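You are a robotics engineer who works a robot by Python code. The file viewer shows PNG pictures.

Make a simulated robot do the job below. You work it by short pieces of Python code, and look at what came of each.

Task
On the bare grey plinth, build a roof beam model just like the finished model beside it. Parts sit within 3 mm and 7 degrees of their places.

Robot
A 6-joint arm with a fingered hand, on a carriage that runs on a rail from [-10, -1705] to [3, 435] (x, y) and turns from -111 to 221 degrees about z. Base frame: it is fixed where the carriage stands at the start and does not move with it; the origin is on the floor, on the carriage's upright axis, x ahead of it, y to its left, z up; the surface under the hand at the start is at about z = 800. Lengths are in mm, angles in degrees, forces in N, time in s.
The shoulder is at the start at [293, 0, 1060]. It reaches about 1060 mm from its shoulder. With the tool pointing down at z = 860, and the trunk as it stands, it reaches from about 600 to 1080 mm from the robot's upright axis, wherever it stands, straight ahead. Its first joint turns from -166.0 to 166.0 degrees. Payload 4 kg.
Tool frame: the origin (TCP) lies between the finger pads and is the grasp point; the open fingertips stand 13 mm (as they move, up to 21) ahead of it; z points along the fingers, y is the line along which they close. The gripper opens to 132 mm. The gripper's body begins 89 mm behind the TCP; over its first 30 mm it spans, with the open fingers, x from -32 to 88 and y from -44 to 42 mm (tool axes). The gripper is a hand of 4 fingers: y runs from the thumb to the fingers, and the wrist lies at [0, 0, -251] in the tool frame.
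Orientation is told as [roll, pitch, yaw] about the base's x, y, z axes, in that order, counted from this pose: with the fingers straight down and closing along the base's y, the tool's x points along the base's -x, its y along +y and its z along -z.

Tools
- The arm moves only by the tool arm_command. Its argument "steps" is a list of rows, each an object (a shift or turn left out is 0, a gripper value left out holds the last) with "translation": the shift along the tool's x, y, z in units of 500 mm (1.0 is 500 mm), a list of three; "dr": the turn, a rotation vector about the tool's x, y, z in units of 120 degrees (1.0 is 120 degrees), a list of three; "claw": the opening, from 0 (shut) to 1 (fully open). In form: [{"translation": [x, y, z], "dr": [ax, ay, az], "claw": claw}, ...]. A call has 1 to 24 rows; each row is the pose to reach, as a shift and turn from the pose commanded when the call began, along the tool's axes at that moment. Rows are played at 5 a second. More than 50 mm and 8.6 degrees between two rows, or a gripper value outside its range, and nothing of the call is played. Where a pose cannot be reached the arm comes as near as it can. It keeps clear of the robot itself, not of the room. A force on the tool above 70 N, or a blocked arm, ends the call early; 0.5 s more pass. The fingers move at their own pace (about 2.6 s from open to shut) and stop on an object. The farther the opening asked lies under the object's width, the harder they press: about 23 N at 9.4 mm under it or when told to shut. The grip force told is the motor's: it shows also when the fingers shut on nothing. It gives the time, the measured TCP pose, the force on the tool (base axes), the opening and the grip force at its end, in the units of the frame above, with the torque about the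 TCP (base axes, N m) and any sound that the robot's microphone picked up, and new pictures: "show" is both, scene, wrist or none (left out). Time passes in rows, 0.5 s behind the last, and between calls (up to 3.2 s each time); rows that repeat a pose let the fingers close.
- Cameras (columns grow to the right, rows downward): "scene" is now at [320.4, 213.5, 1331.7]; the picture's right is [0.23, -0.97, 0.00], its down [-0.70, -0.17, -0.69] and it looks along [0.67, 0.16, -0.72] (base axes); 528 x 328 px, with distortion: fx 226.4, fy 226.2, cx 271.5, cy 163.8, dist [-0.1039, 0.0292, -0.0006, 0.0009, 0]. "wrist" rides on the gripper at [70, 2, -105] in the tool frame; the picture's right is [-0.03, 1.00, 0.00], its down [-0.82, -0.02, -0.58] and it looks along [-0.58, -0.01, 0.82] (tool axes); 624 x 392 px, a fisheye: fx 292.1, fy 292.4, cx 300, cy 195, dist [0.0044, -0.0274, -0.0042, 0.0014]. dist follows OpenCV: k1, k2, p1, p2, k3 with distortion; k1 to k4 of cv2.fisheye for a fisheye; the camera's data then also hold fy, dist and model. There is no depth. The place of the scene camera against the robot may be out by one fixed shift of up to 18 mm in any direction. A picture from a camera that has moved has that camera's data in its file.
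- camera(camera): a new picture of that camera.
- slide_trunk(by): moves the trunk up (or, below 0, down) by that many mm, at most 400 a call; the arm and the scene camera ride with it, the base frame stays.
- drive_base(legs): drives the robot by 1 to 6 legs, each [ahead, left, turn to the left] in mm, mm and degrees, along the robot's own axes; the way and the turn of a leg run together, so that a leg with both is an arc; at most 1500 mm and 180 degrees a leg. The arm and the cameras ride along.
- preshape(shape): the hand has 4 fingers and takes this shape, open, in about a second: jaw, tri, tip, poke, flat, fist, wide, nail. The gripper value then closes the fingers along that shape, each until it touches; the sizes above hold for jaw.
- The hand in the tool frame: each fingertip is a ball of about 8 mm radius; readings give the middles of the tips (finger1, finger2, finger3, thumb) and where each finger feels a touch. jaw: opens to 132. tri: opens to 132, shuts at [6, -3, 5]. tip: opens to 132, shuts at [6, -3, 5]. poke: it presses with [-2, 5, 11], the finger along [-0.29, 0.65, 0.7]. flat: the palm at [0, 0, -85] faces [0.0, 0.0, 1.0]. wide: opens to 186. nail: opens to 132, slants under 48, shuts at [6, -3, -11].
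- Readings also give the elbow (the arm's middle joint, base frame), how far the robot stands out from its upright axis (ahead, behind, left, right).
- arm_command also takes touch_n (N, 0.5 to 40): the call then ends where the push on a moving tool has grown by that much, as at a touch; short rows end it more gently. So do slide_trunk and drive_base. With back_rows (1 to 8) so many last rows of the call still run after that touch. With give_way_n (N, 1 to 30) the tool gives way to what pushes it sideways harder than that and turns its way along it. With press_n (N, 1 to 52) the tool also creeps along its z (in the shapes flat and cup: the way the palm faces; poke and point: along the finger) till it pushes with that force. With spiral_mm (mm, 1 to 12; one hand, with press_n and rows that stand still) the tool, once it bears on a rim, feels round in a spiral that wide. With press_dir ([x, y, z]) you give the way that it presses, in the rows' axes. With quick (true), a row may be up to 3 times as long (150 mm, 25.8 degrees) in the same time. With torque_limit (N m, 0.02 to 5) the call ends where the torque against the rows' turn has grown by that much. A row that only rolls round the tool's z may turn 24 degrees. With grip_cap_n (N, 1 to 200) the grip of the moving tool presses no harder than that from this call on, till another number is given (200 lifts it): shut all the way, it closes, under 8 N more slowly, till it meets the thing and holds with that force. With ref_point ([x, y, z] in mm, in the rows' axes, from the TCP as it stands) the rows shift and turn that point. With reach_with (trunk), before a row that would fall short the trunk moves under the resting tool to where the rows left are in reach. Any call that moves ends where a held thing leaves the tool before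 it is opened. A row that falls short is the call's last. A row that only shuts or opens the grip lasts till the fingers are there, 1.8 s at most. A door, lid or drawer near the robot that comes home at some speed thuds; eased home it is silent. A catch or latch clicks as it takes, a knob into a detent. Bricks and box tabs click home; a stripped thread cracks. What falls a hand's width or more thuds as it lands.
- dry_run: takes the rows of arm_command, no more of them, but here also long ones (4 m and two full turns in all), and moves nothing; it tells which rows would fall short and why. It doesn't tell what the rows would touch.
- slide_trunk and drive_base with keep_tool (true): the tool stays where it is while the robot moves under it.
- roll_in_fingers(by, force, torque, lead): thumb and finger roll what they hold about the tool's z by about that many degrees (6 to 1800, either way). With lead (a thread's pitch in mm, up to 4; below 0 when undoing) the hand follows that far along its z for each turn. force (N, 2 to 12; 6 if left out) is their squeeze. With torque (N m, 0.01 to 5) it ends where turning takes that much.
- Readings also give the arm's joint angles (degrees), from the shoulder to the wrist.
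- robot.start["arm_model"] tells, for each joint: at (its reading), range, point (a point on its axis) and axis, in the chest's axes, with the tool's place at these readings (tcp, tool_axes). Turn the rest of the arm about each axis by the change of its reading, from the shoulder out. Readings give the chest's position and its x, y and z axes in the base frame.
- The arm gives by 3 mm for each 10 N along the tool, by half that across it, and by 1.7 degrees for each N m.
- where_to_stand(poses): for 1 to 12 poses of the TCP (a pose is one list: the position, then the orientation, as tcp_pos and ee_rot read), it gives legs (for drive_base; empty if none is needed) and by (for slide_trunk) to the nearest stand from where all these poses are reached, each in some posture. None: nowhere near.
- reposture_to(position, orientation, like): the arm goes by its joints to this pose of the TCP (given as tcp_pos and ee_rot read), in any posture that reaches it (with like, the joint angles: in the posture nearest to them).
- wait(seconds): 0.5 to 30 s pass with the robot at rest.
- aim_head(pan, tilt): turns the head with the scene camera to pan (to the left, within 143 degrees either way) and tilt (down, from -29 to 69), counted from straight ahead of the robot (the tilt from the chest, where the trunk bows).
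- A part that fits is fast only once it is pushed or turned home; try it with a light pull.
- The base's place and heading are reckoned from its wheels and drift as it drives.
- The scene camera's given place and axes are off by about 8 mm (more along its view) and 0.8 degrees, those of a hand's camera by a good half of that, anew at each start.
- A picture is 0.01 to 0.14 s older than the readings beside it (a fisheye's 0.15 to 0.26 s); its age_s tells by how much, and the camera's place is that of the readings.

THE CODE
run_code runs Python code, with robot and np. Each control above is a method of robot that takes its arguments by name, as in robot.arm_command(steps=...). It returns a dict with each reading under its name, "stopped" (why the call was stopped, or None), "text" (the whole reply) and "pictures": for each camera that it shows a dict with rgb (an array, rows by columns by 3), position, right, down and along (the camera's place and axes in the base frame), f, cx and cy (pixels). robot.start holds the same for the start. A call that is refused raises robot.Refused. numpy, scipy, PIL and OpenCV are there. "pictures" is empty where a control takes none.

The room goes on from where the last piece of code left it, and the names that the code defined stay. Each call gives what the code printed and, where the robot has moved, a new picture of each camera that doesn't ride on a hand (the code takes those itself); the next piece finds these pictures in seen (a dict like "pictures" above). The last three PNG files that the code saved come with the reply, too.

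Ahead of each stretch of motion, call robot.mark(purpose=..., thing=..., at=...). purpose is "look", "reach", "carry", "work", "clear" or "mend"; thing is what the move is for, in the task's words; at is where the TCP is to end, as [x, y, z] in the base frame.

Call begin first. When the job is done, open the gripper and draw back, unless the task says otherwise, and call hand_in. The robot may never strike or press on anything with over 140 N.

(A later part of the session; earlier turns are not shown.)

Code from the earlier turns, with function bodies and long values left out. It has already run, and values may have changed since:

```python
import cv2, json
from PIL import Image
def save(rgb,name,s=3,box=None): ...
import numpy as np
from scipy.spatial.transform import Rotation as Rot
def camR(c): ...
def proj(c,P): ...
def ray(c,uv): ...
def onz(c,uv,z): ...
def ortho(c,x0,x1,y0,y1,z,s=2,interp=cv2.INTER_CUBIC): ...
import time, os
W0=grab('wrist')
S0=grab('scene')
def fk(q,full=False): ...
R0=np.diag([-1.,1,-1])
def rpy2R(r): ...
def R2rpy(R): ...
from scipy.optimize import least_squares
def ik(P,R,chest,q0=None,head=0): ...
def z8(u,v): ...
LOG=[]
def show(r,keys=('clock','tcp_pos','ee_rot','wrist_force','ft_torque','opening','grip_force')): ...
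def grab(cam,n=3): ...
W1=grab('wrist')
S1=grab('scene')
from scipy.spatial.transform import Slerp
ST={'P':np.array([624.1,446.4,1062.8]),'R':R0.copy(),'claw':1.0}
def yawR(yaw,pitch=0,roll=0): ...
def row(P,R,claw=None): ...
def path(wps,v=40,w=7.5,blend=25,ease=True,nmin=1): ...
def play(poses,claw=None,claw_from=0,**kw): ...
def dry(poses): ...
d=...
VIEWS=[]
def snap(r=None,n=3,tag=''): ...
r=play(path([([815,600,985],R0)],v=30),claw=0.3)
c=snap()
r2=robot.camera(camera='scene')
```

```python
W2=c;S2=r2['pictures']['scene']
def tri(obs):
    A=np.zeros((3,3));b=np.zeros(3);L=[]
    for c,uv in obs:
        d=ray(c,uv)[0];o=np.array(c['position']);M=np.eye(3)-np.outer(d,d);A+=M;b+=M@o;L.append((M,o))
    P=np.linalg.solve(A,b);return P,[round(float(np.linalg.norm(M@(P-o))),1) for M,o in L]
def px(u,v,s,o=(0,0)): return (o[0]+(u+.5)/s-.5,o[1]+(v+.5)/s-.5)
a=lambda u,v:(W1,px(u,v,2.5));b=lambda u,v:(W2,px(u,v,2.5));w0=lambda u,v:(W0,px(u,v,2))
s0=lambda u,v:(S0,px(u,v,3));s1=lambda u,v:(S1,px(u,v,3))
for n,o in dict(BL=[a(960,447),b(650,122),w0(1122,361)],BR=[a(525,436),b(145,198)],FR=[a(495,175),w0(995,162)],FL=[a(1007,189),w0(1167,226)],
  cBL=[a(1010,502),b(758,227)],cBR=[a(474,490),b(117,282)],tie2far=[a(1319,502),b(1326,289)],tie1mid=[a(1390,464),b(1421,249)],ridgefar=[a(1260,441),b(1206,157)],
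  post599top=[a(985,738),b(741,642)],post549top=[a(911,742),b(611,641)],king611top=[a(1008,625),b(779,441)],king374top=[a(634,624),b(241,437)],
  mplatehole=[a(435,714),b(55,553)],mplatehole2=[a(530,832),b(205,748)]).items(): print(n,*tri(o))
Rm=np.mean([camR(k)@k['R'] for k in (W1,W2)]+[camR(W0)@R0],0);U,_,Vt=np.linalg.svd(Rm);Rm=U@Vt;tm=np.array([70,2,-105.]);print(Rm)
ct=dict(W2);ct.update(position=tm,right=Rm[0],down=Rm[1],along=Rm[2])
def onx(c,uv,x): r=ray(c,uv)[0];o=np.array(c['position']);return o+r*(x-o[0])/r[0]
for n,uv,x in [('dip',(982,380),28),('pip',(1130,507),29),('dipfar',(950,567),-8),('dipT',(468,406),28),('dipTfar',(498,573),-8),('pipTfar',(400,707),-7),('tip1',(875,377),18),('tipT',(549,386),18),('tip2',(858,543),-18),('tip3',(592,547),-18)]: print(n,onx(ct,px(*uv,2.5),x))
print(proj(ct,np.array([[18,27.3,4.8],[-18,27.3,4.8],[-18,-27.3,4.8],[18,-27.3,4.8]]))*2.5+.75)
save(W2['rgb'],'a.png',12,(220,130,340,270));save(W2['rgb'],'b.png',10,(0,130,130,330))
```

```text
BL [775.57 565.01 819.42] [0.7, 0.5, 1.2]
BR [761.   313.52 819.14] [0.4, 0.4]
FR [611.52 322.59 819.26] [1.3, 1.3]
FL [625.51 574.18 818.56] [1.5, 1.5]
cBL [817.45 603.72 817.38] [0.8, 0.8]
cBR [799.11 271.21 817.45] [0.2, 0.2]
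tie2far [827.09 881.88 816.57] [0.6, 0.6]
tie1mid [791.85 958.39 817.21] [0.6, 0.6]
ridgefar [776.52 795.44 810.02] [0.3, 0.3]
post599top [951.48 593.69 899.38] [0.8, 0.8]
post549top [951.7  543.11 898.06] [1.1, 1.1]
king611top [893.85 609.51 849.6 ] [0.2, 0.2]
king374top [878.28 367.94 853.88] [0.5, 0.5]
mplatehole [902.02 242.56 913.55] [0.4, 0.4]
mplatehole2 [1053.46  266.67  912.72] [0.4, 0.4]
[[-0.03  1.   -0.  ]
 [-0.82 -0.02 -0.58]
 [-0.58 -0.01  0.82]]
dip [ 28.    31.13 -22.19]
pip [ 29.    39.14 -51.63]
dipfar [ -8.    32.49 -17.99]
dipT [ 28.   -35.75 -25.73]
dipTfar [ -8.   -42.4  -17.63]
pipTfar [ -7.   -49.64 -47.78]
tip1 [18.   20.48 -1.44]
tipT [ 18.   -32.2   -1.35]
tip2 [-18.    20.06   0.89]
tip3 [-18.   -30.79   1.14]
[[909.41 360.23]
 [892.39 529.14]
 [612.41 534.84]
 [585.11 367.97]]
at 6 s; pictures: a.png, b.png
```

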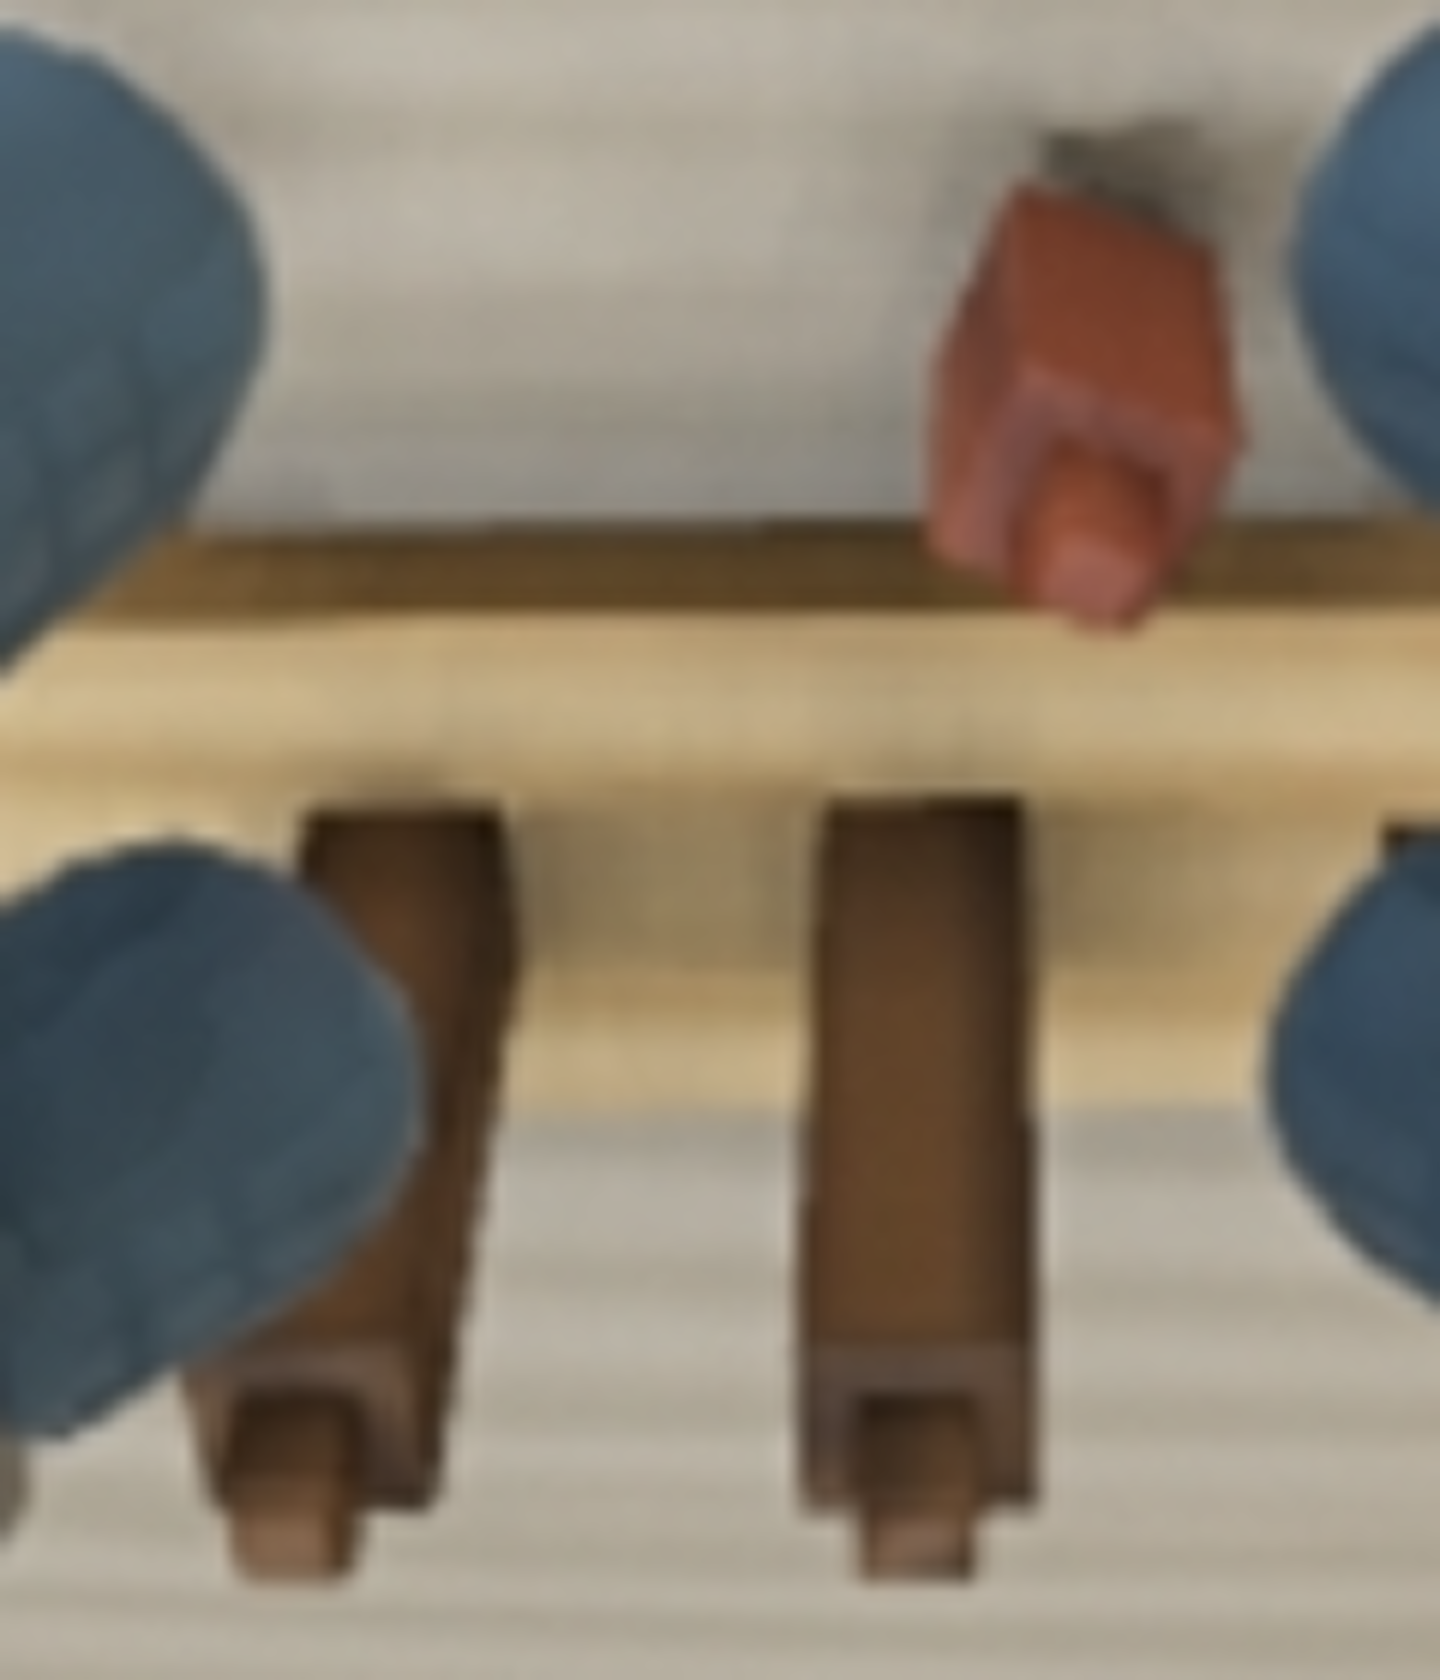

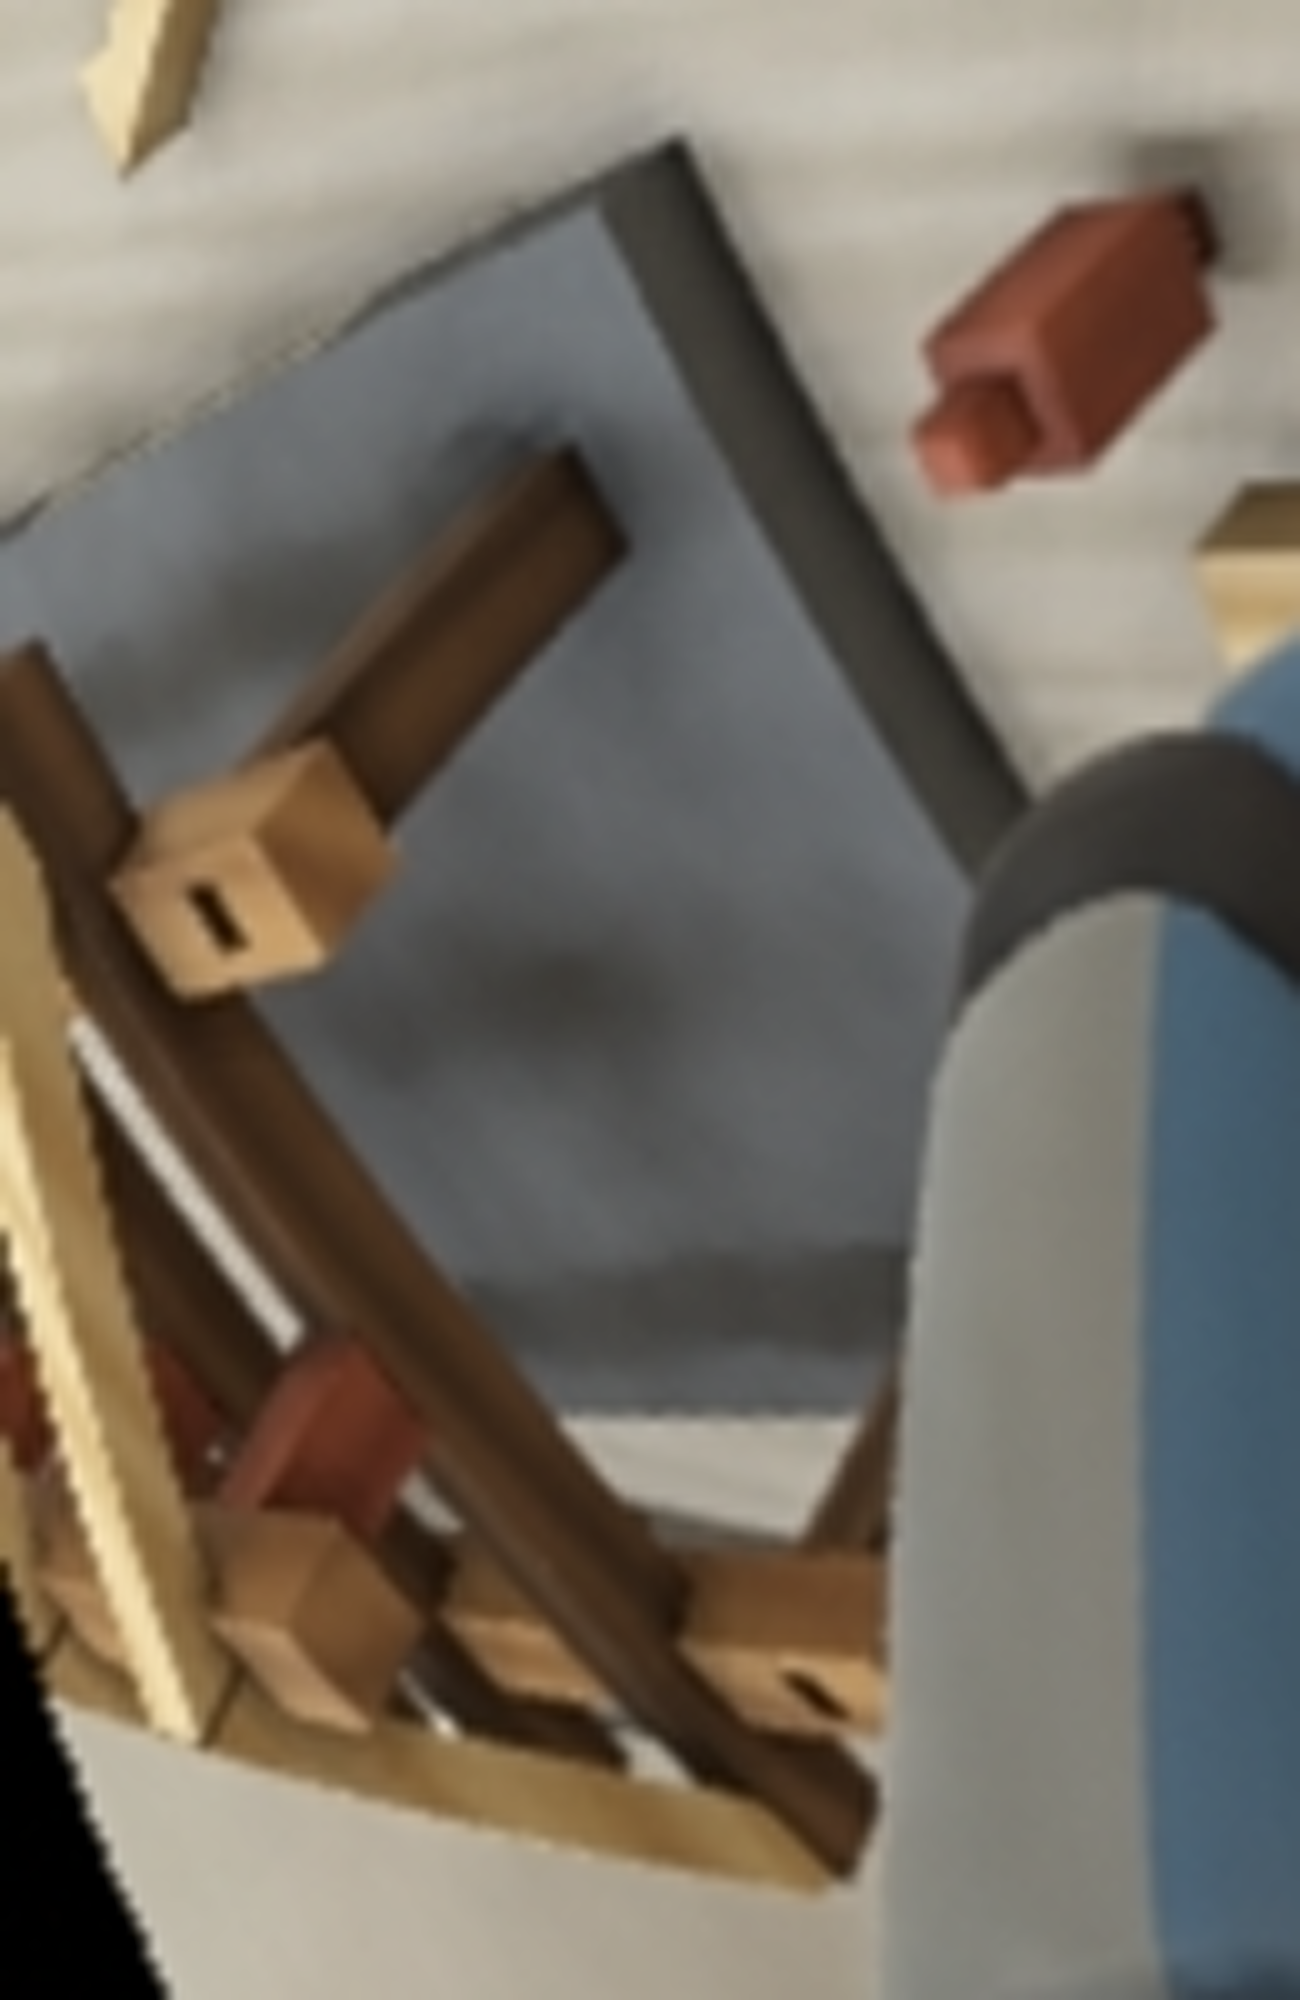

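```python
src=r'''
from scipy.ndimage import map_coordinates, spline_filter
from scipy.spatial import cKDTree
from scipy.sparse import lil_matrix
def convex_prism(poly,y0,y1):
    poly=np.array(poly,float);c=poly.mean(0);N=[];D=[]
    for i in range(len(poly)):
        a,b=poly[i],poly[(i+1)%len(poly)];n=np.array([b[1]-a[1],a[0]-b[0]]);n/=np.linalg.norm(n)+1e-9
        if n@(c-a)>0:n=-n
        N.append([n[0],0,n[1]]);D.append(n@a)
    return np.array(N+[[0,1,0],[0,-1,0]],float),np.array(D+[y1,-y0])
def sbox(x0,x1,y0,y1,z0,z1): return np.array([[1,0,0],[-1,0,0],[0,1,0],[0,-1,0],[0,0,1],[0,0,-1]],float),np.array([x1,-x0,y1,-y0,z1,-z0],float)
def prism_edges(poly,w):
    E=[];n=len(poly)
    for i in range(n):
        a,b=poly[i],poly[(i+1)%n]
        E+=[[[a[0],-w/2,a[1]],[b[0],-w/2,b[1]]],[[a[0],w/2,a[1]],[b[0],w/2,b[1]]],[[a[0],-w/2,a[1]],[a[0],w/2,a[1]]]]
    return E
def rect(x0,x1,z0,z1): return [(x0,z0),(x1,z0),(x1,z1),(x0,z1)]
def sq(x,y,z,s,s2=None):
    s2=s if s2 is None else s2
    c=[[x-s/2,y-s2/2,z],[x+s/2,y-s2/2,z],[x+s/2,y+s2/2,z],[x-s/2,y+s2/2,z]];return [[c[i],c[(i+1)%4]] for i in range(4)]
def tenon(z0,sg,t,l,tt,lc):
    a=sq(0,0,z0,t);b=sq(0,0,z0+sg*(l-lc),t);c=sq(0,0,z0+sg*l,tt)
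    E=a+c+[[a[i][0],b[i][0]] for i in range(4)]+[[b[i][0],c[i][0]] for i in range(4)]
    zz=sorted([z0,z0+sg*(l-lc)]);z2=sorted([z0,z0+sg*l])
    return E,[sbox(-t/2,t/2,-t/2,t/2,*zz),sbox(-tt/2,tt/2,-tt/2,tt/2,*z2)]
def beam(L,w,H,nx,nw,nd,top):
    xs=[-L/2]+[v for x in nx for v in (x-nw/2,x+nw/2)]+[L/2]
    prof=[]
    for i in range(len(xs)-1):
        d=nd if i%2 else 0;prof+=[(xs[i],H-d if top else d),(xs[i+1],H-d if top else d)]
    poly=prof+([(L/2,0),(-L/2,0)] if top else [(L/2,H),(-L/2,H)])
    S=[sbox(-L/2,L/2,-w/2,w/2,0 if top else nd,H-nd if top else H)]+[sbox(xs[i],xs[i+1],-w/2,w/2,0,H) for i in range(0,len(xs)-1,2)]
    return prism_edges(poly,w),S
def geom(t,d):
    if t=='plinth':
        E=prism_edges(rect(-d['pW']/2,d['pW']/2,-d['pH'],0),d['pL']);S=[sbox(-d['pW']/2,d['pW']/2,-d['pL']/2,d['pL']/2,-d['pH'],0)]
        for a in(-1,1):
            for b in(-1,1):E+=sq(a*d['pa'],b*d['pb'],0,d['hs'])
    elif t=='rack':
        E=prism_edges(rect(-d['rW']/2,d['rW']/2,-d['rH'],0),d['rL']);S=[sbox(-d['rW']/2,d['rW']/2,-d['rL']/2,d['rL']/2,-d['rH'],0)]
        for k in range(-3,4):E+=sq(0,k*d['rp'],0,d['rhs'])
    elif t in('post','king'):
        s,h=(d['ps'],d['ph']) if t=='post' else (d['ks'],d['kh'])
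        E=prism_edges(rect(-s/2,s/2,0,h),s);S=[sbox(-s/2,s/2,-s/2,s/2,0,h)]
        for z,sg,l in((0,-1,d[t+'l0']),(h,1,d[t+'l1'])):
            e,s_=tenon(z,sg,d['t'],l,d['tt'],d['lc']);E+=e;S+=s_
    elif t=='plate':
        E,S=beam(d['plL'],d['plw'],d['plH'],[-d['sp'],0,d['sp']],d['plnw'],d['plnd'],1)
        for a in(-1,1):E+=sq(a*d['pb'],0,d['plH'],d['hs'])
    elif t=='tie':
        E,S=beam(d['tL'],d['tw'],d['tH'],[-d['pa'],d['pa']],d['tnw'],d['tnd'],0)
        for a in(-1,0,1):E+=sq(a*d['th'],0,d['tH'],d['hs'])
    elif t=='ridge':
        E,S=beam(d['gL'],d['gw'],d['gH'],[-d['sp'],0,d['sp']],d['gnw'],d['gnd'],1)
        for a in(-1,0,1):E+=sq(a*d['sp'],0,d['gH']-d['gnd'],d['hs'])
    elif t=='rafter':
        A=(-d['fa'],0);B=(d['fb'],0);C=(d['fc'],d['fh']);D_=(d['fd'],d['fh']);E_=(d['fd'],d['ft']);F=(-d['fa'],d['ff'])
        E=prism_edges([A,B,C,D_,E_,F],d['fw']);k=(d['fd']-d['fb'])/(d['fc']-d['fb'])
        xm=d['fc'];zm=d['ff']+(d['ft']-d['ff'])*(xm+d['fa'])/(d['fd']+d['fa'])
        S=[convex_prism([A,B,C,(xm,zm),F],-d['fw']/2,d['fw']/2),convex_prism([C,D_,E_,(xm-1,zm-.7)],-d['fw']/2,d['fw']/2)]
        e,s_=tenon(0,-1,d['t'],d['fl'],d['tt'],d['lc']);E+=e;S+=s_
    return np.array(E,float),S
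def rv(v): return Rot.from_rotvec(np.radians(v)).as_matrix()
def Rz(a): return rv([0,0,a])
def cam_of(v,X):
    if v['model']!='fisheye':
        m=X.get('smount',np.zeros(6));c=dict(v);R=rv(m[3:])@camR(v);c.update(position=np.array(v['position'])+m[:3],right=R[0],down=R[1],along=R[2]);return c
    P,R=tool_of(v,X);m=X['mount'];Rc=rv(m[3:6])@Rm@R.T;k=X['intr']
    return dict(v,position=P+R@(tm+m[:3]),right=Rc[0],down=Rc[1],along=Rc[2],f=v['f']+k[0],fy=v['fy']+k[0],cx=v['cx']+k[1],cy=v['cy']+k[2],dist=v['dist']+np.array([k[3],0,0,0]))
def tool_of(v,X):
    d=X.get('v'+v['tag'],np.zeros(6));return v['P']+d[:3],rv(d[3:])@v['R']
def pose_of(part,v,X):
    """part=(type,mode,var)"""
    t,mode,k=part[:3];x=X[k]
    if mode=='free': return x[:3],rv([x[3],x[4],0])@Rz(x[5])
    if mode=='table':
        z=X['zt'][0]+{'plinth':X['pH'][0],'rack':X['rH'][0],'king':X['kingl0'][0],'rafter':X['fw'][0]/2}.get(t,0)
        return np.array([x[0],x[1],z]),Rz(x[2])@(rv([-90,0,0]) if t=='rafter' else np.eye(3))
    if mode=='held':
        P,R=tool_of(v,X);P0,R0_=part[3];return P+R@(P0+x[:3]),R@rv(x[3:])@R0_
    if mode=='on':
        P,R=pose_of(part[3],v,X);p0,yaw=part[4](dims(X));return P+R@(np.array(p0)+x[:3]),R@rv(x[3:])@Rz(yaw)
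def dims(X): return {k:X[k][0] for k in DK}
def fmask(v):
    if 'mask' in v: return v['mask']
    a=v['rgb'].astype(np.float32);m=((a[...,2]>a[...,0]*1.22+3)&(a[...,2]>30)).astype(np.uint8)
    m=cv2.morphologyEx(m,cv2.MORPH_OPEN,np.ones((3,3),np.uint8))
    if v['model']=='fisheye':
        H,W=m.shape;yy,xx=np.mgrid[:H,:W]
        m2=cv2.dilate(m,cv2.getStructuringElement(cv2.MORPH_ELLIPSE,(25,25)))&((a.max(2)-a.min(2)<0.16*a.max(2))&(a.max(2)<150)).astype(np.uint8)
        m2=cv2.morphologyEx(m2,cv2.MORPH_OPEN,np.ones((3,3),np.uint8))
        m=cv2.dilate(m|m2,cv2.getStructuringElement(cv2.MORPH_ELLIPSE,(7,7)));m[np.hypot(xx-300,yy-195)>292]=1
    v['mask']=m>0;return v['mask']
def hidden(Pw,o,sol):
    hid=np.zeros(len(Pw),bool);dv=o-Pw;Ls=np.linalg.norm(dv,axis=1);dv=dv/Ls[:,None]
    for (P,R,S) in sol:
        p=(Pw-P)@R;d=dv@R
        for N,D in S:
            num=(D-0.06)-p@N.T;den=d@N.T
            with np.errstate(divide='ignore',invalid='ignore'): t=num/den
            t1=np.minimum(np.where(den>1e-9,t,np.inf).min(1),Ls);t0=np.maximum(np.where(den<-1e-9,t,-np.inf).max(1),0)
            ok=~((np.abs(den)<=1e-9)&(num<0)).any(1);hid|=ok&(t1>t0)
    return hid
def samples(v,X,parts,step=1.5,usemask=True):
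    c=cam_of(v,X);d=dims(X);G={};sol=[];L=[];H,W=v['rgb'].shape[:2]
    for name,pt in parts.items():
        if pt[0] not in G:G[pt[0]]=geom(pt[0],d)
        E,S=G[pt[0]];P,R=pose_of(pt,v,X);Ew=E@R.T+P
        ua=proj(c,Ew[:,0]);ub=proj(c,Ew[:,1]);n=np.clip(np.linalg.norm(ua-ub,axis=1)/step,1,400).astype(int)
        ei=np.repeat(np.arange(len(E)),n);s=np.concatenate([(np.arange(k)+.5)/k for k in n])
        Pw=Ew[ei,0]+s[:,None]*(Ew[ei,1]-Ew[ei,0]);dr=Ew[ei,1]-Ew[ei,0];dr/=np.linalg.norm(dr,axis=1)[:,None]+1e-9
        uv=proj(c,Pw);tn=proj(c,Pw+.1*dr)-uv;tn/=np.linalg.norm(tn,axis=1)[:,None]+1e-12
        k=(uv[:,0]>4)&(uv[:,0]<W-5)&(uv[:,1]>4)&(uv[:,1]<H-5)&((Pw-c['position'])@c['along']>5)
        if k.any(): sol.append((P,R,S))
        if usemask: k[k]&=~fmask(v)[uv[k,1].round().astype(int),uv[k,0].round().astype(int)]
        ln=np.linalg.norm(ua-ub,axis=1)[ei];endd=np.minimum(s,1-s)*ln
        L.append((np.full(k.sum(),name,object),ei[k],s[k],Pw[k],uv[k],tn[k],endd[k]))
    nm,ei,s,Pw,uv,tn,endd=[np.concatenate(z) for z in zip(*L)]
    k=~hidden(Pw,np.array(c['position']),sol)
    return nm[k],ei[k],s[k],Pw[k],uv[k],tn[k],endd[k]
def measure(v,X,parts,use,rng=3,step=1.5,thr=5):
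    nm,ei,s,Pw,uv,tn,endd=samples(v,X,parts,step)
    if len(uv)==0: return None
    nr=np.stack([-tn[:,1],tn[:,0]],1);gap=np.full(len(uv),99.)
    prs=cKDTree(uv).query_pairs(2*rng+2,output_type='ndarray')
    if len(prs):
        i,j=prs.T;dd=uv[j]-uv[i];k=((ei[i]!=ei[j])|(nm[i]!=nm[j]))&(np.abs((tn[i]*tn[j]).sum(1))>.8)&(np.abs((dd*tn[i]).sum(1))<step*.6)
        g=np.abs((dd*nr[i]).sum(1));k&=g>0.5;np.minimum.at(gap,i[k],g[k]);np.minimum.at(gap,j[k],g[k])
    k=np.array([n in use for n in nm])&(gap>2.4)&(endd>0.7)
    if not k.any(): return None
    nm,ei,s,uv,tn,nr,gap=nm[k],ei[k],s[k],uv[k],tn[k],nr[k],gap[k]
    if 'spl' not in v: v['spl']=[spline_filter(np.sqrt(v['rgb'][...,i].astype(np.float32)+4)*22,3,output=np.float32) for i in range(3)]
    o=np.arange(-rng-1,rng+1.01,.25);pr=0
    for tt in(-.6,.6):
        q=uv[:,None]+o[None,:,None]*nr[:,None]+tt*tn[:,None]
        pr=pr+np.stack([map_coordinates(a,[q[...,1],q[...,0]],order=3,prefilter=False,mode='nearest') for a in v['spl']],-1)/2
    g=np.linalg.norm(pr[:,6:]-pr[:,:-6],axis=2)/1.5/1.73;oo=o[3:-3]
    pk=np.zeros_like(g,bool);pk[:,1:-1]=(g[:,1:-1]>=g[:,:-2])&(g[:,1:-1]>g[:,2:])
    lim=np.minimum(rng,np.maximum(gap*.5,1.2) if rng<=3 else rng*np.ones_like(gap))
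    sc=g*pk*(np.abs(oo)[None]<=lim[:,None])*np.exp(-.5*(oo/(rng*.8))**2)[None];b=sc.argmax(1);ii=np.arange(len(b));ok=(sc[ii,b]>0)&(g[ii,b]>thr)
    b=np.clip(b,1,g.shape[1]-2);y0,y1,y2=g[ii,b-1],g[ii,b],g[ii,b+1];off=oo[b]+.25*.5*(y0-y2)/np.minimum(y0-2*y1+y2,-1e-6)
    w=np.clip(y1/25,.15,1)
    return dict(nm=nm[ok],ei=ei[ok],s=s[ok],uv=(uv+off[:,None]*nr)[ok],nr=nr[ok],w=w[ok],off=off[ok])
def fit(views,X,free,use,sched=(5,3,2,1.5),step=1.5,sig=0.7,extra=None,verbose=True):
    """views carry 'parts'; free: var->(prior mean or None, sigma)"""
    pri={k:(X[k].copy() if m is None else np.array(m,float)*np.ones_like(X[k]),np.array(s,float)*np.ones_like(X[k])) for k,(m,s) in free.items()}
    idx=[(k,i) for k in free for i in range(len(X[k])) if pri[k][1][i]>0]
    def deps(pt):
        return {pt[2]}|(deps(pt[3]) if pt[1]=='on' else set())
    for rng in sched:
        blocks=[]
        for v in views:
            m=measure(v,X,v['parts'],use,rng,step)
            if m is None: continue
            for n in set(m['nm']):
                k=m['nm']==n;blocks.append((v,n,{a:m[a][k] for a in('ei','s','uv','nr','w')},deps(v['parts'][n])|{'mount','intr','smount','v'+v['tag'],'zt'}))
        def res(B,G):
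            v,n,m,_=B;pt=v['parts'][n]
            if pt[0] not in G:G[pt[0]]=geom(pt[0],dims(X))[0]
            E=G[pt[0]];P,R=pose_of(pt,v,X);Pl=E[m['ei'],0]+m['s'][:,None]*(E[m['ei'],1]-E[m['ei'],0])
            return ((proj(cam_of(v,X),Pl@R.T+P)-m['uv'])*m['nr']).sum(1)
        for it in range(2):
            G={};r0=[res(B,G) for B in blocks];off=np.cumsum([0]+[len(r) for r in r0]);J=np.zeros((off[-1],len(idx)))
            e0=extra(X) if extra else np.zeros(0);Je=np.zeros((len(e0),len(idx)))
            for c_,(k,i) in enumerate(idx):
                h=1e-2 if not(k=='intr' and i==3) else 1e-4;X[k][i]+=h;G2={} if k in DK else G
                for bi,B in enumerate(blocks):
                    if k in DK or k in B[3]: J[off[bi]:off[bi+1],c_]=(res(B,G2)-r0[bi])/h
                if extra: Je[:,c_]=(extra(X)-e0)/h
                X[k][i]-=h
            r=np.concatenate(r0) if r0 else np.zeros(0);w0=np.concatenate([B[2]['w'] for B in blocks]) if r0 else np.zeros(0);dx=np.zeros(len(idx))
            ps=np.array([pri[k][1][i] for k,i in idx]);pr=np.array([X[k][i]-pri[k][0][i] for k,i in idx])
            for irls in range(6):
                rr=r+J@dx;w=w0/(1+(rr/max(.35,rng*.22))**2)/sig**2
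                A=(J*w[:,None]).T@J+np.diag(1/ps**2)+Je.T@Je;dx=-np.linalg.solve(A,J.T@(w*r)+pr/ps**2+Je.T@e0)
            for (k,i),d_ in zip(idx,dx):X[k][i]+=d_
    sd=np.sqrt(np.diag(np.linalg.inv(A)));SD={k:np.zeros_like(X[k]) for k in free}
    for (k,i),s_ in zip(idx,sd):SD[k][i]=s_
    rr=r+J@dx
    if verbose: print('fit n=%d med|r|=%.2f inl=%.2f'%(len(rr),np.median(np.abs(rr)),np.mean(np.abs(rr)<.6)))
    return SD
def overlay(v,X,parts=None,s=3,box=None,gain=1.0):
    parts=parts or v['parts'];nm,ei,s_,Pw,uv,tn,_=samples(v,X,parts,step=max(.5,7/s),usemask=v['model']=='fisheye')
    H,W=v['rgb'].shape[:2];box=[int(k) for k in (box or (0,0,W,H))];box=[max(0,box[0]),max(0,box[1]),min(W,box[2]),min(H,box[3])]
    a=cv2.resize(v['rgb'][box[1]:box[3],box[0]:box[2]],None,fx=s,fy=s,interpolation=cv2.INTER_CUBIC);a=np.clip(a*gain,0,255).astype(np.uint8)
    for u in ((uv-box[:2]+.5)*s-.5): cv2.circle(a,(int(u[0]*16),int(u[1]*16)),16,(0,255,0),-1,cv2.LINE_AA,4)
    return a
def tile(ims,name,cols=None):
    cols=cols or len(ims);h=max(i.shape[0] for i in ims);rows=[]
    for k in range(0,len(ims),cols):
        h=max(i.shape[0] for i in ims[k:k+cols]);rows.append(np.hstack([np.pad(i,((0,h-i.shape[0]+3),(0,3),(0,0))) for i in ims[k:k+cols]]))
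    w=max(r.shape[1] for r in rows);Image.fromarray(np.vstack([np.pad(r,((0,0),(0,w-r.shape[1]),(0,0))) for r in rows])).save(name)
'''
exec(src)
D0=dict(pW=230,pL=330,pH=20,pa=75,pb=125,hs=10,rW=44,rH=16,rL=350,rp=50,rhs=10,ps=16,ph=74,ks=16,kh=34,postl0=12,postl1=12,kingl0=12,kingl1=12,t=8.5,tt=6.5,lc=2.5,
 plL=300,plw=18,plH=20,sp=85,plnw=19,plnd=5,tL=230,tw=16,tH=20,tnw=20,tnd=5,th=104,gL=230,gw=18,gH=20,gnw=18,gnd=5,fa=9,fb=11,fc=93,fh=48,fd=104,ft=68,ff=4,fw=16,fl=12)
DK=list(D0);X={k:np.array([float(v)]) for k,v in D0.items()}
X['zt']=np.array([800.]);X['mount']=np.zeros(6);X['intr']=np.zeros(4)
# first guess of the mount from the fingertip balls
obs=[([18,27.3,4.8],W2,(875,377)),([18,-27.3,4.8],W2,(549,386)),([-18,27.3,4.8],W2,(858,543)),([-18,-27.3,4.8],W2,(592,547)),
     ([18,73.7,5.2],W1,(1126,380)),([18,-73.7,5.2],W1,(323,402)),([-18,73.7,5.2],W1,(1082,538)),([-18,-73.7,5.2],W1,(378,550))]
def f(m):
    X['mount']=np.r_[m];o=[]
    for P,v,uv in obs: o.append(proj(cam_of(v,X),v['P']+v['R']@np.array(P))[0]-px(*uv,2.5))
    return np.r_[np.ravel(o),m[3:]/.4,m[:3]/4]
W2['tag']='w2'
s=least_squares(f,np.zeros(6));print(s.x,s.fun);X['mount']=s.x.copy()
W0.update(P=np.array([622.,49.5,1062.6]),R=R0.copy(),tag='w0')
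C=lambda v:cam_of(v,X)
a=lambda u,v:(C(W1),px(u,v,2.5));b=lambda u,v:(C(W2),px(u,v,2.5));w0=lambda u,v:(C(W0),px(u,v,2))
for n,o in dict(BL=[a(960,447),b(650,122),w0(1122,361)],BR=[a(525,436),b(145,198)],FR=[a(495,175),w0(995,162)],FL=[a(1007,189),w0(1167,226)],
  cBL=[a(1010,502),b(758,227)],cBR=[a(474,490),b(117,282)],tie2far=[a(1319,502),b(1326,289)],tie1mid=[a(1390,464),b(1421,249)],ridgefar=[a(1260,441),b(1206,157)],
  post599top=[a(985,738),b(741,642)],post549top=[a(911,742),b(611,641)],king611top=[a(1008,625),b(779,441)],king374top=[a(634,624),b(241,437)],
  mplatehole=[a(435,714),b(55,553)],mplatehole2=[a(530,832),b(205,748)]).items(): print(n,*tri(o))
for n,l,z in [('plate2',[a(1168,128),b(935,262)],820),('tie3',[a(1227,296),b(1083,138),b(1059,375)],820),('ridge',[a(1311,203),a(1289,328),b(1206,157)],814),('plate1',[a(1374,220),b(1251,335)],820),('tie2',[a(1403,247),b(1358,91),b(1326,289)],820),('tie1',[a(1423,338),b(1421,249),b(1386,415)],820),('rack',[a(755,653),a(824,651),a(1022,642),a(643,620),a(648,677)],816),('k',[a(857,620)],855)]:
    print(n,[onz(c_,uv,z)[0,:2].round(0).tolist() for c_,uv in l])
```

```text
[ 2.43  5.83  2.23  0.16 -0.04 -0.01] [ 0.42  0.08  0.77  0.16  1.98  0.78 -3.51  1.21 -0.82 -0.33  0.88 -0.47 -0.06 -0.96  0.4  -0.52  0.39 -0.09 -0.03  0.61  1.46  0.56]
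BL [772.6  570.5  818.75] [1.0, 0.8, 0.8]
BR [758.77 319.49 816.99] [0.3, 0.3]
FR [609.14 328.6  818.41] [0.7, 0.7]
FL [622.76 578.2  818.83] [0.8, 0.8]
cBL [814.98 609.07 815.91] [0.2, 0.2]
cBR [796.78 277.26 815.41] [0.5, 0.5]
tie2far [823.45 883.89 817.56] [1.2, 1.2]
tie1mid [788.51 959.4  818.27] [1.1, 1.1]
ridgefar [773.78 799.19 809.86] [0.4, 0.4]
post599top [949.38 599.15 897.23] [0.5, 0.5]
post549top [949.4  548.51 896.04] [0.8, 0.8]
king611top [891.32 614.88 847.91] [0.4, 0.4]
king374top [875.68 373.73 852.06] [0.1, 0.1]
mplatehole [898.99 248.78 911.78] [0.2, 0.2]
mplatehole2 [1050.25  272.66  911.31] [0.0, 0.0]
plate2 [[579.0, 666.0], [828.0, 677.0]]
tie3 [[669.0, 725.0], [773.0, 733.0], [876.0, 738.0]]
ridge [[603.0, 785.0], [687.0, 789.0], [773.0, 797.0]]
plate1 [[602.0, 844.0], [851.0, 839.0]]
tie2 [[613.0, 884.0], [719.0, 884.0], [823.0, 883.0]]
tie1 [[676.0, 940.0], [788.0, 959.0], [891.0, 970.0]]
rack [[944.0, 448.0], [944.0, 497.0], [946.0, 647.0], [909.0, 371.0], [970.0, 367.0]]
k [[873.0, 511.0]]
at 6 s; pictures: none, as the robot has not moved
```

```python
X['zt'][0]=798
X['plinth']=np.array([691,449.5,-3.2]);X['rack']=np.array([943,547.5,0.])
PARTS={'plinth':('plinth','table','plinth'),'rack':('rack','table','rack')}
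def addt(n,t,x): X[n]=np.array(x,float);PARTS[n]=(t,'table',n)
addt('plateA','plate',[704,672,2.5]);addt('plateB','plate',[727,842,-1.1]);addt('ridge','ridge',[688,792,4]);addt('tieA','tie',[773,732,3.6]);addt('tieB','tie',[719,885,-.3]);addt('tieC','tie',[786,958,6])
addt('kingA','king',[876,374,10]);addt('kingB','king',[875,511,30]);addt('kingC','king',[891,615,-18])
for n,k in (('postA',-3),('postB',0),('postC',1),('postD',3)):
    X[n]=np.zeros(6);PARTS[n]=('post','on',n,PARTS['rack'],(lambda d,k=k:([0,k*d['rp'],0],0)))
for n,x in dict(A=(756,232,-81.5),B=(725,231,-106),C=(754,67,-90.3),D=(714,41,-121.8),E=(595,229,-101.3),F=(609,50,-99.3)).items(): addt('raf'+n,'rafter',[x[0]-2,x[1]+6,x[2]])
X['ph'][0]=70;X['kh'][0]=30
for v in (W0,W1,W2): v['parts']=dict(PARTS);X['v'+v['tag']]=np.zeros(6)
tile([overlay(W2,X,s=3,box=(40,0,600,290))],'a.png');tile([overlay(W1,X,s=3,box=(20,20,590,320))],'b.png')
```

```text
at 6 s; pictures: a.png, b.png
```

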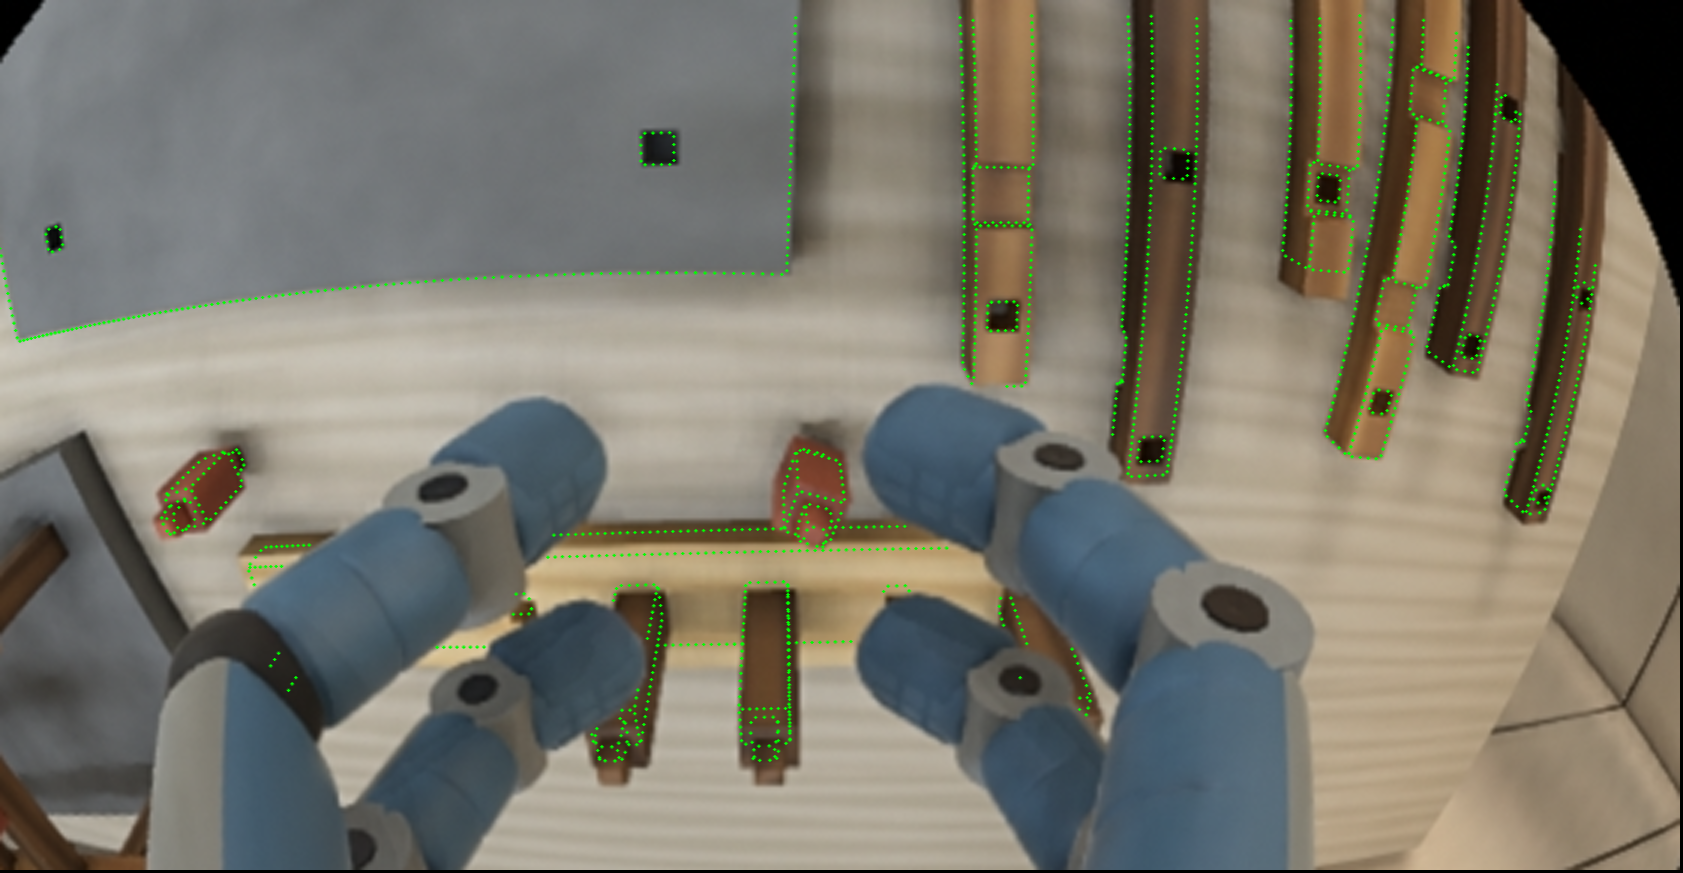

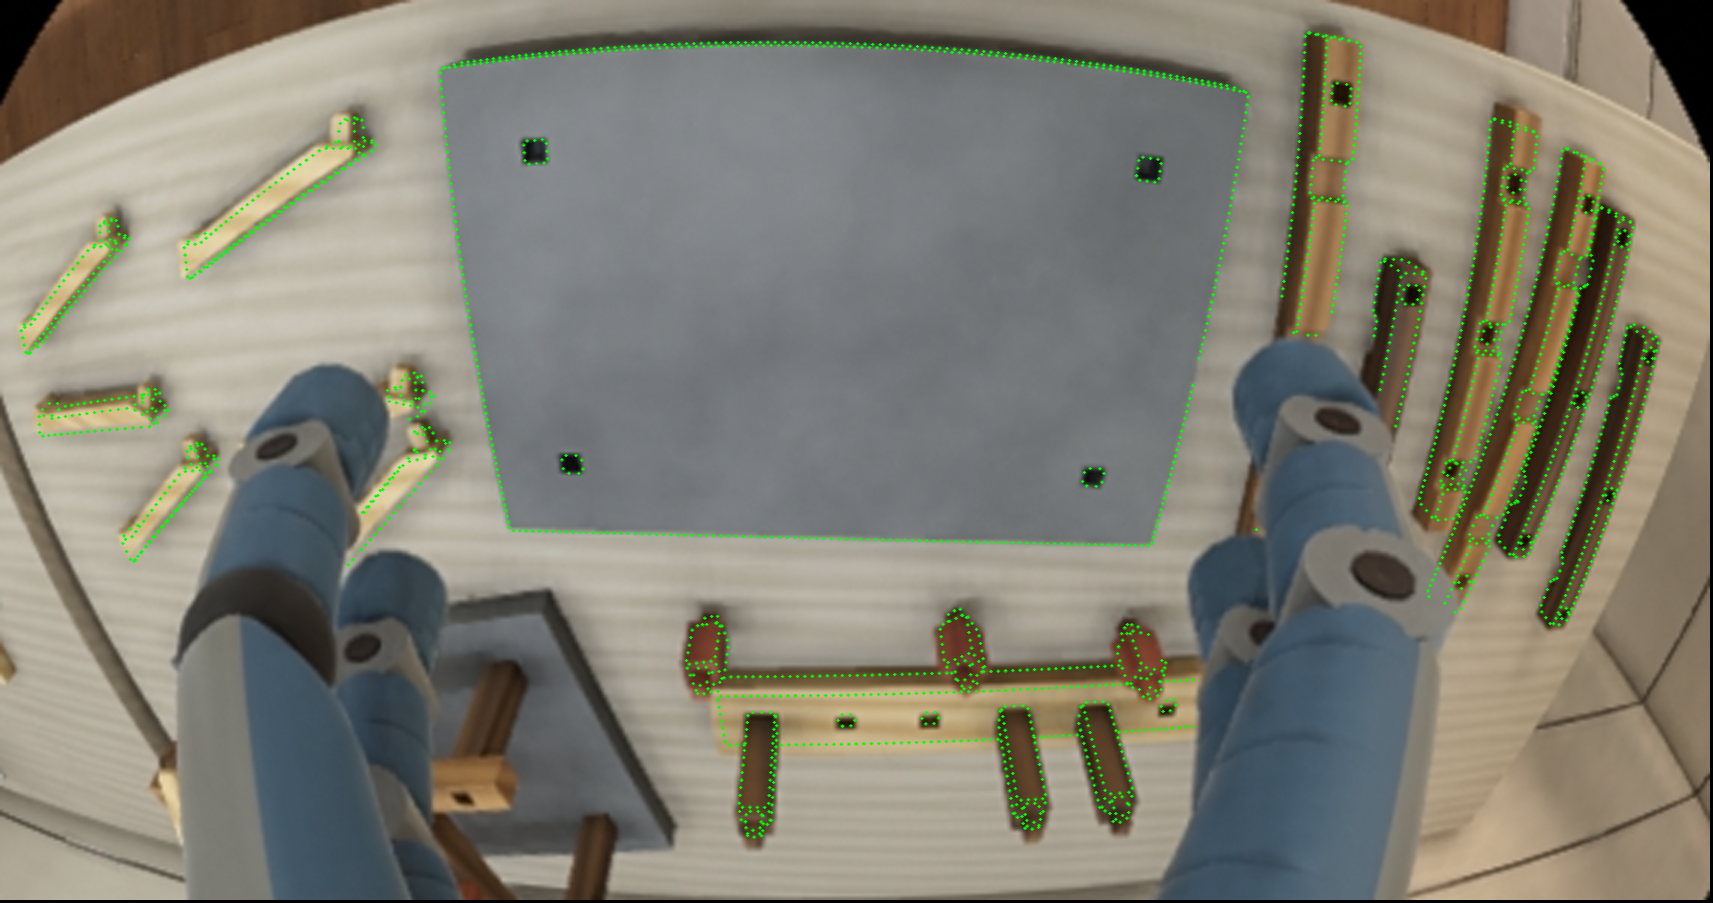

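```python
for k,v_ in dict(rW=60,rL=360,ps=18,ks=18,gL=250,tw=18,plw=19,gw=19,ph=72,kh=31,rH=14,postl1=13).items():X[k][0]=v_
X['rack'][:2]=[948,548.5]
for n in 'ABCDEF':X['raf'+n][1]-=3
t=time.time()
posefree={n:(None,[10,10,10]) for n,p_ in PARTS.items() if p_[1]=='table'}
posefree.update({n:(0,[.4,.4,0,.7,.7,2]) for n in PARTS if n.startswith('post')})
vfree={'vw0':(0,[3,3,.4,.05,.05,.3]),'vw1':(0,[.2,.2,.2,.04,.04,.04]),'vw2':(0,[.2,.2,.2,.04,.04,.04])}
M0=X['mount'].copy()
SD=fit([W0,W1,W2],X,{**posefree,**vfree},set(PARTS),sched=(5,3),step=2)
dfree={k:(None,2.) for k in DK};dfree.update(tt=(None,.5),lc=(None,.5))
SD=fit([W0,W1,W2],X,{**posefree,**vfree,**dfree,'zt':(None,3),'mount':(M0,[1,.5,1,.4,.4,.4])},set(PARTS),sched=(3,3,2,1.5),step=2)
print(time.time()-t)
print(' '.join('%s=%.1f(%.1f)'%(k,X[k][0],SD[k][0]) for k in DK+['zt']))
for k in ['mount','vw0','vw1','vw2']+list(PARTS):print(k,X[k])
tile([overlay(W2,X,s=3,box=(40,0,600,290))],'a.png');tile([overlay(W0,X,s=5,box=(195,35,460,220))],'b.png')
```

```text
fit n=5431 med|r|=0.31 inl=0.75
fit n=5500 med|r|=0.12 inl=0.95
11.055362701416016
pW=230.2(0.3) pL=330.4(0.4) pH=20.9(0.2) pa=75.1(0.2) pb=125.2(0.2) hs=10.3(0.1) rW=60.7(0.4) rH=17.2(0.2) rL=360.3(1.1) rp=50.1(0.1) rhs=10.5(0.6) ps=18.9(0.1) ph=75.0(0.4) ks=19.0(0.2) kh=33.4(0.5) postl0=12.0(2.0) postl1=13.3(0.3) kingl0=12.9(0.5) kingl1=12.9(0.4) t=9.8(0.2) tt=7.0(0.3) lc=2.5(0.4) plL=299.4(0.5) plw=19.8(0.1) plH=18.9(0.2) sp=85.0(0.2) plnw=21.2(0.4) plnd=6.2(0.2) tL=235.6(0.5) tw=19.8(0.1) tH=18.7(0.1) tnw=21.5(0.6) tnd=5.6(0.4) th=104.3(0.3) gL=249.5(0.6) gw=20.1(0.2) gH=18.9(0.2) gnw=21.2(0.6) gnd=6.3(0.3) fa=9.5(0.3) fb=10.7(0.5) fc=92.0(0.6) fh=47.1(0.9) fd=103.7(0.6) ft=68.4(1.0) ff=4.9(0.3) fw=18.3(0.2) fl=13.2(0.3) zt=797.6(1.0)
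mount [ 2.48  5.8   2.2   0.22 -0.11  0.14]
vw0 [-0.28 -0.95  0.19  0.03 -0.   -0.03]
vw1 [ 0.11  0.11  0.12  0.04 -0.04  0.02]
vw2 [-0.11 -0.11 -0.16 -0.06  0.03 -0.02]
plinth [691.04 449.75  -3.09]
rack [946.94 549.02  -0.39]
plateA [703.7  672.75   2.37]
plateB [727.15 843.68  -1.51]
ridge [688.41 793.7    3.33]
tieA [773.9  734.28   2.9 ]
tieB [718.29 886.58  -0.32]
tieC [788.52 961.94   6.22]
kingA [875.68 374.27   1.79]
kingB [876.43 511.65  41.66]
kingC [887.49 613.92 -23.31]
postA [ 0.08  0.01  0.   -0.07 -0.07 -0.03]
postB [ 0.08 -0.04  0.    0.07 -0.22 -0.09]
postC [ 0.03  0.12  0.    0.03 -0.19  1.27]
postD [ 0.1  -0.01  0.   -0.32  0.03  1.04]
rafA [750.91 238.7  -82.17]
rafB [ 719.81  234.14 -105.61]
rafC [748.31  74.38 -90.13]
rafD [ 710.06   46.82 -122.41]
rafE [ 592.1   232.71 -101.22]
rafF [605.55  56.   -98.67]
at 6 s; pictures: a.png, b.png
```

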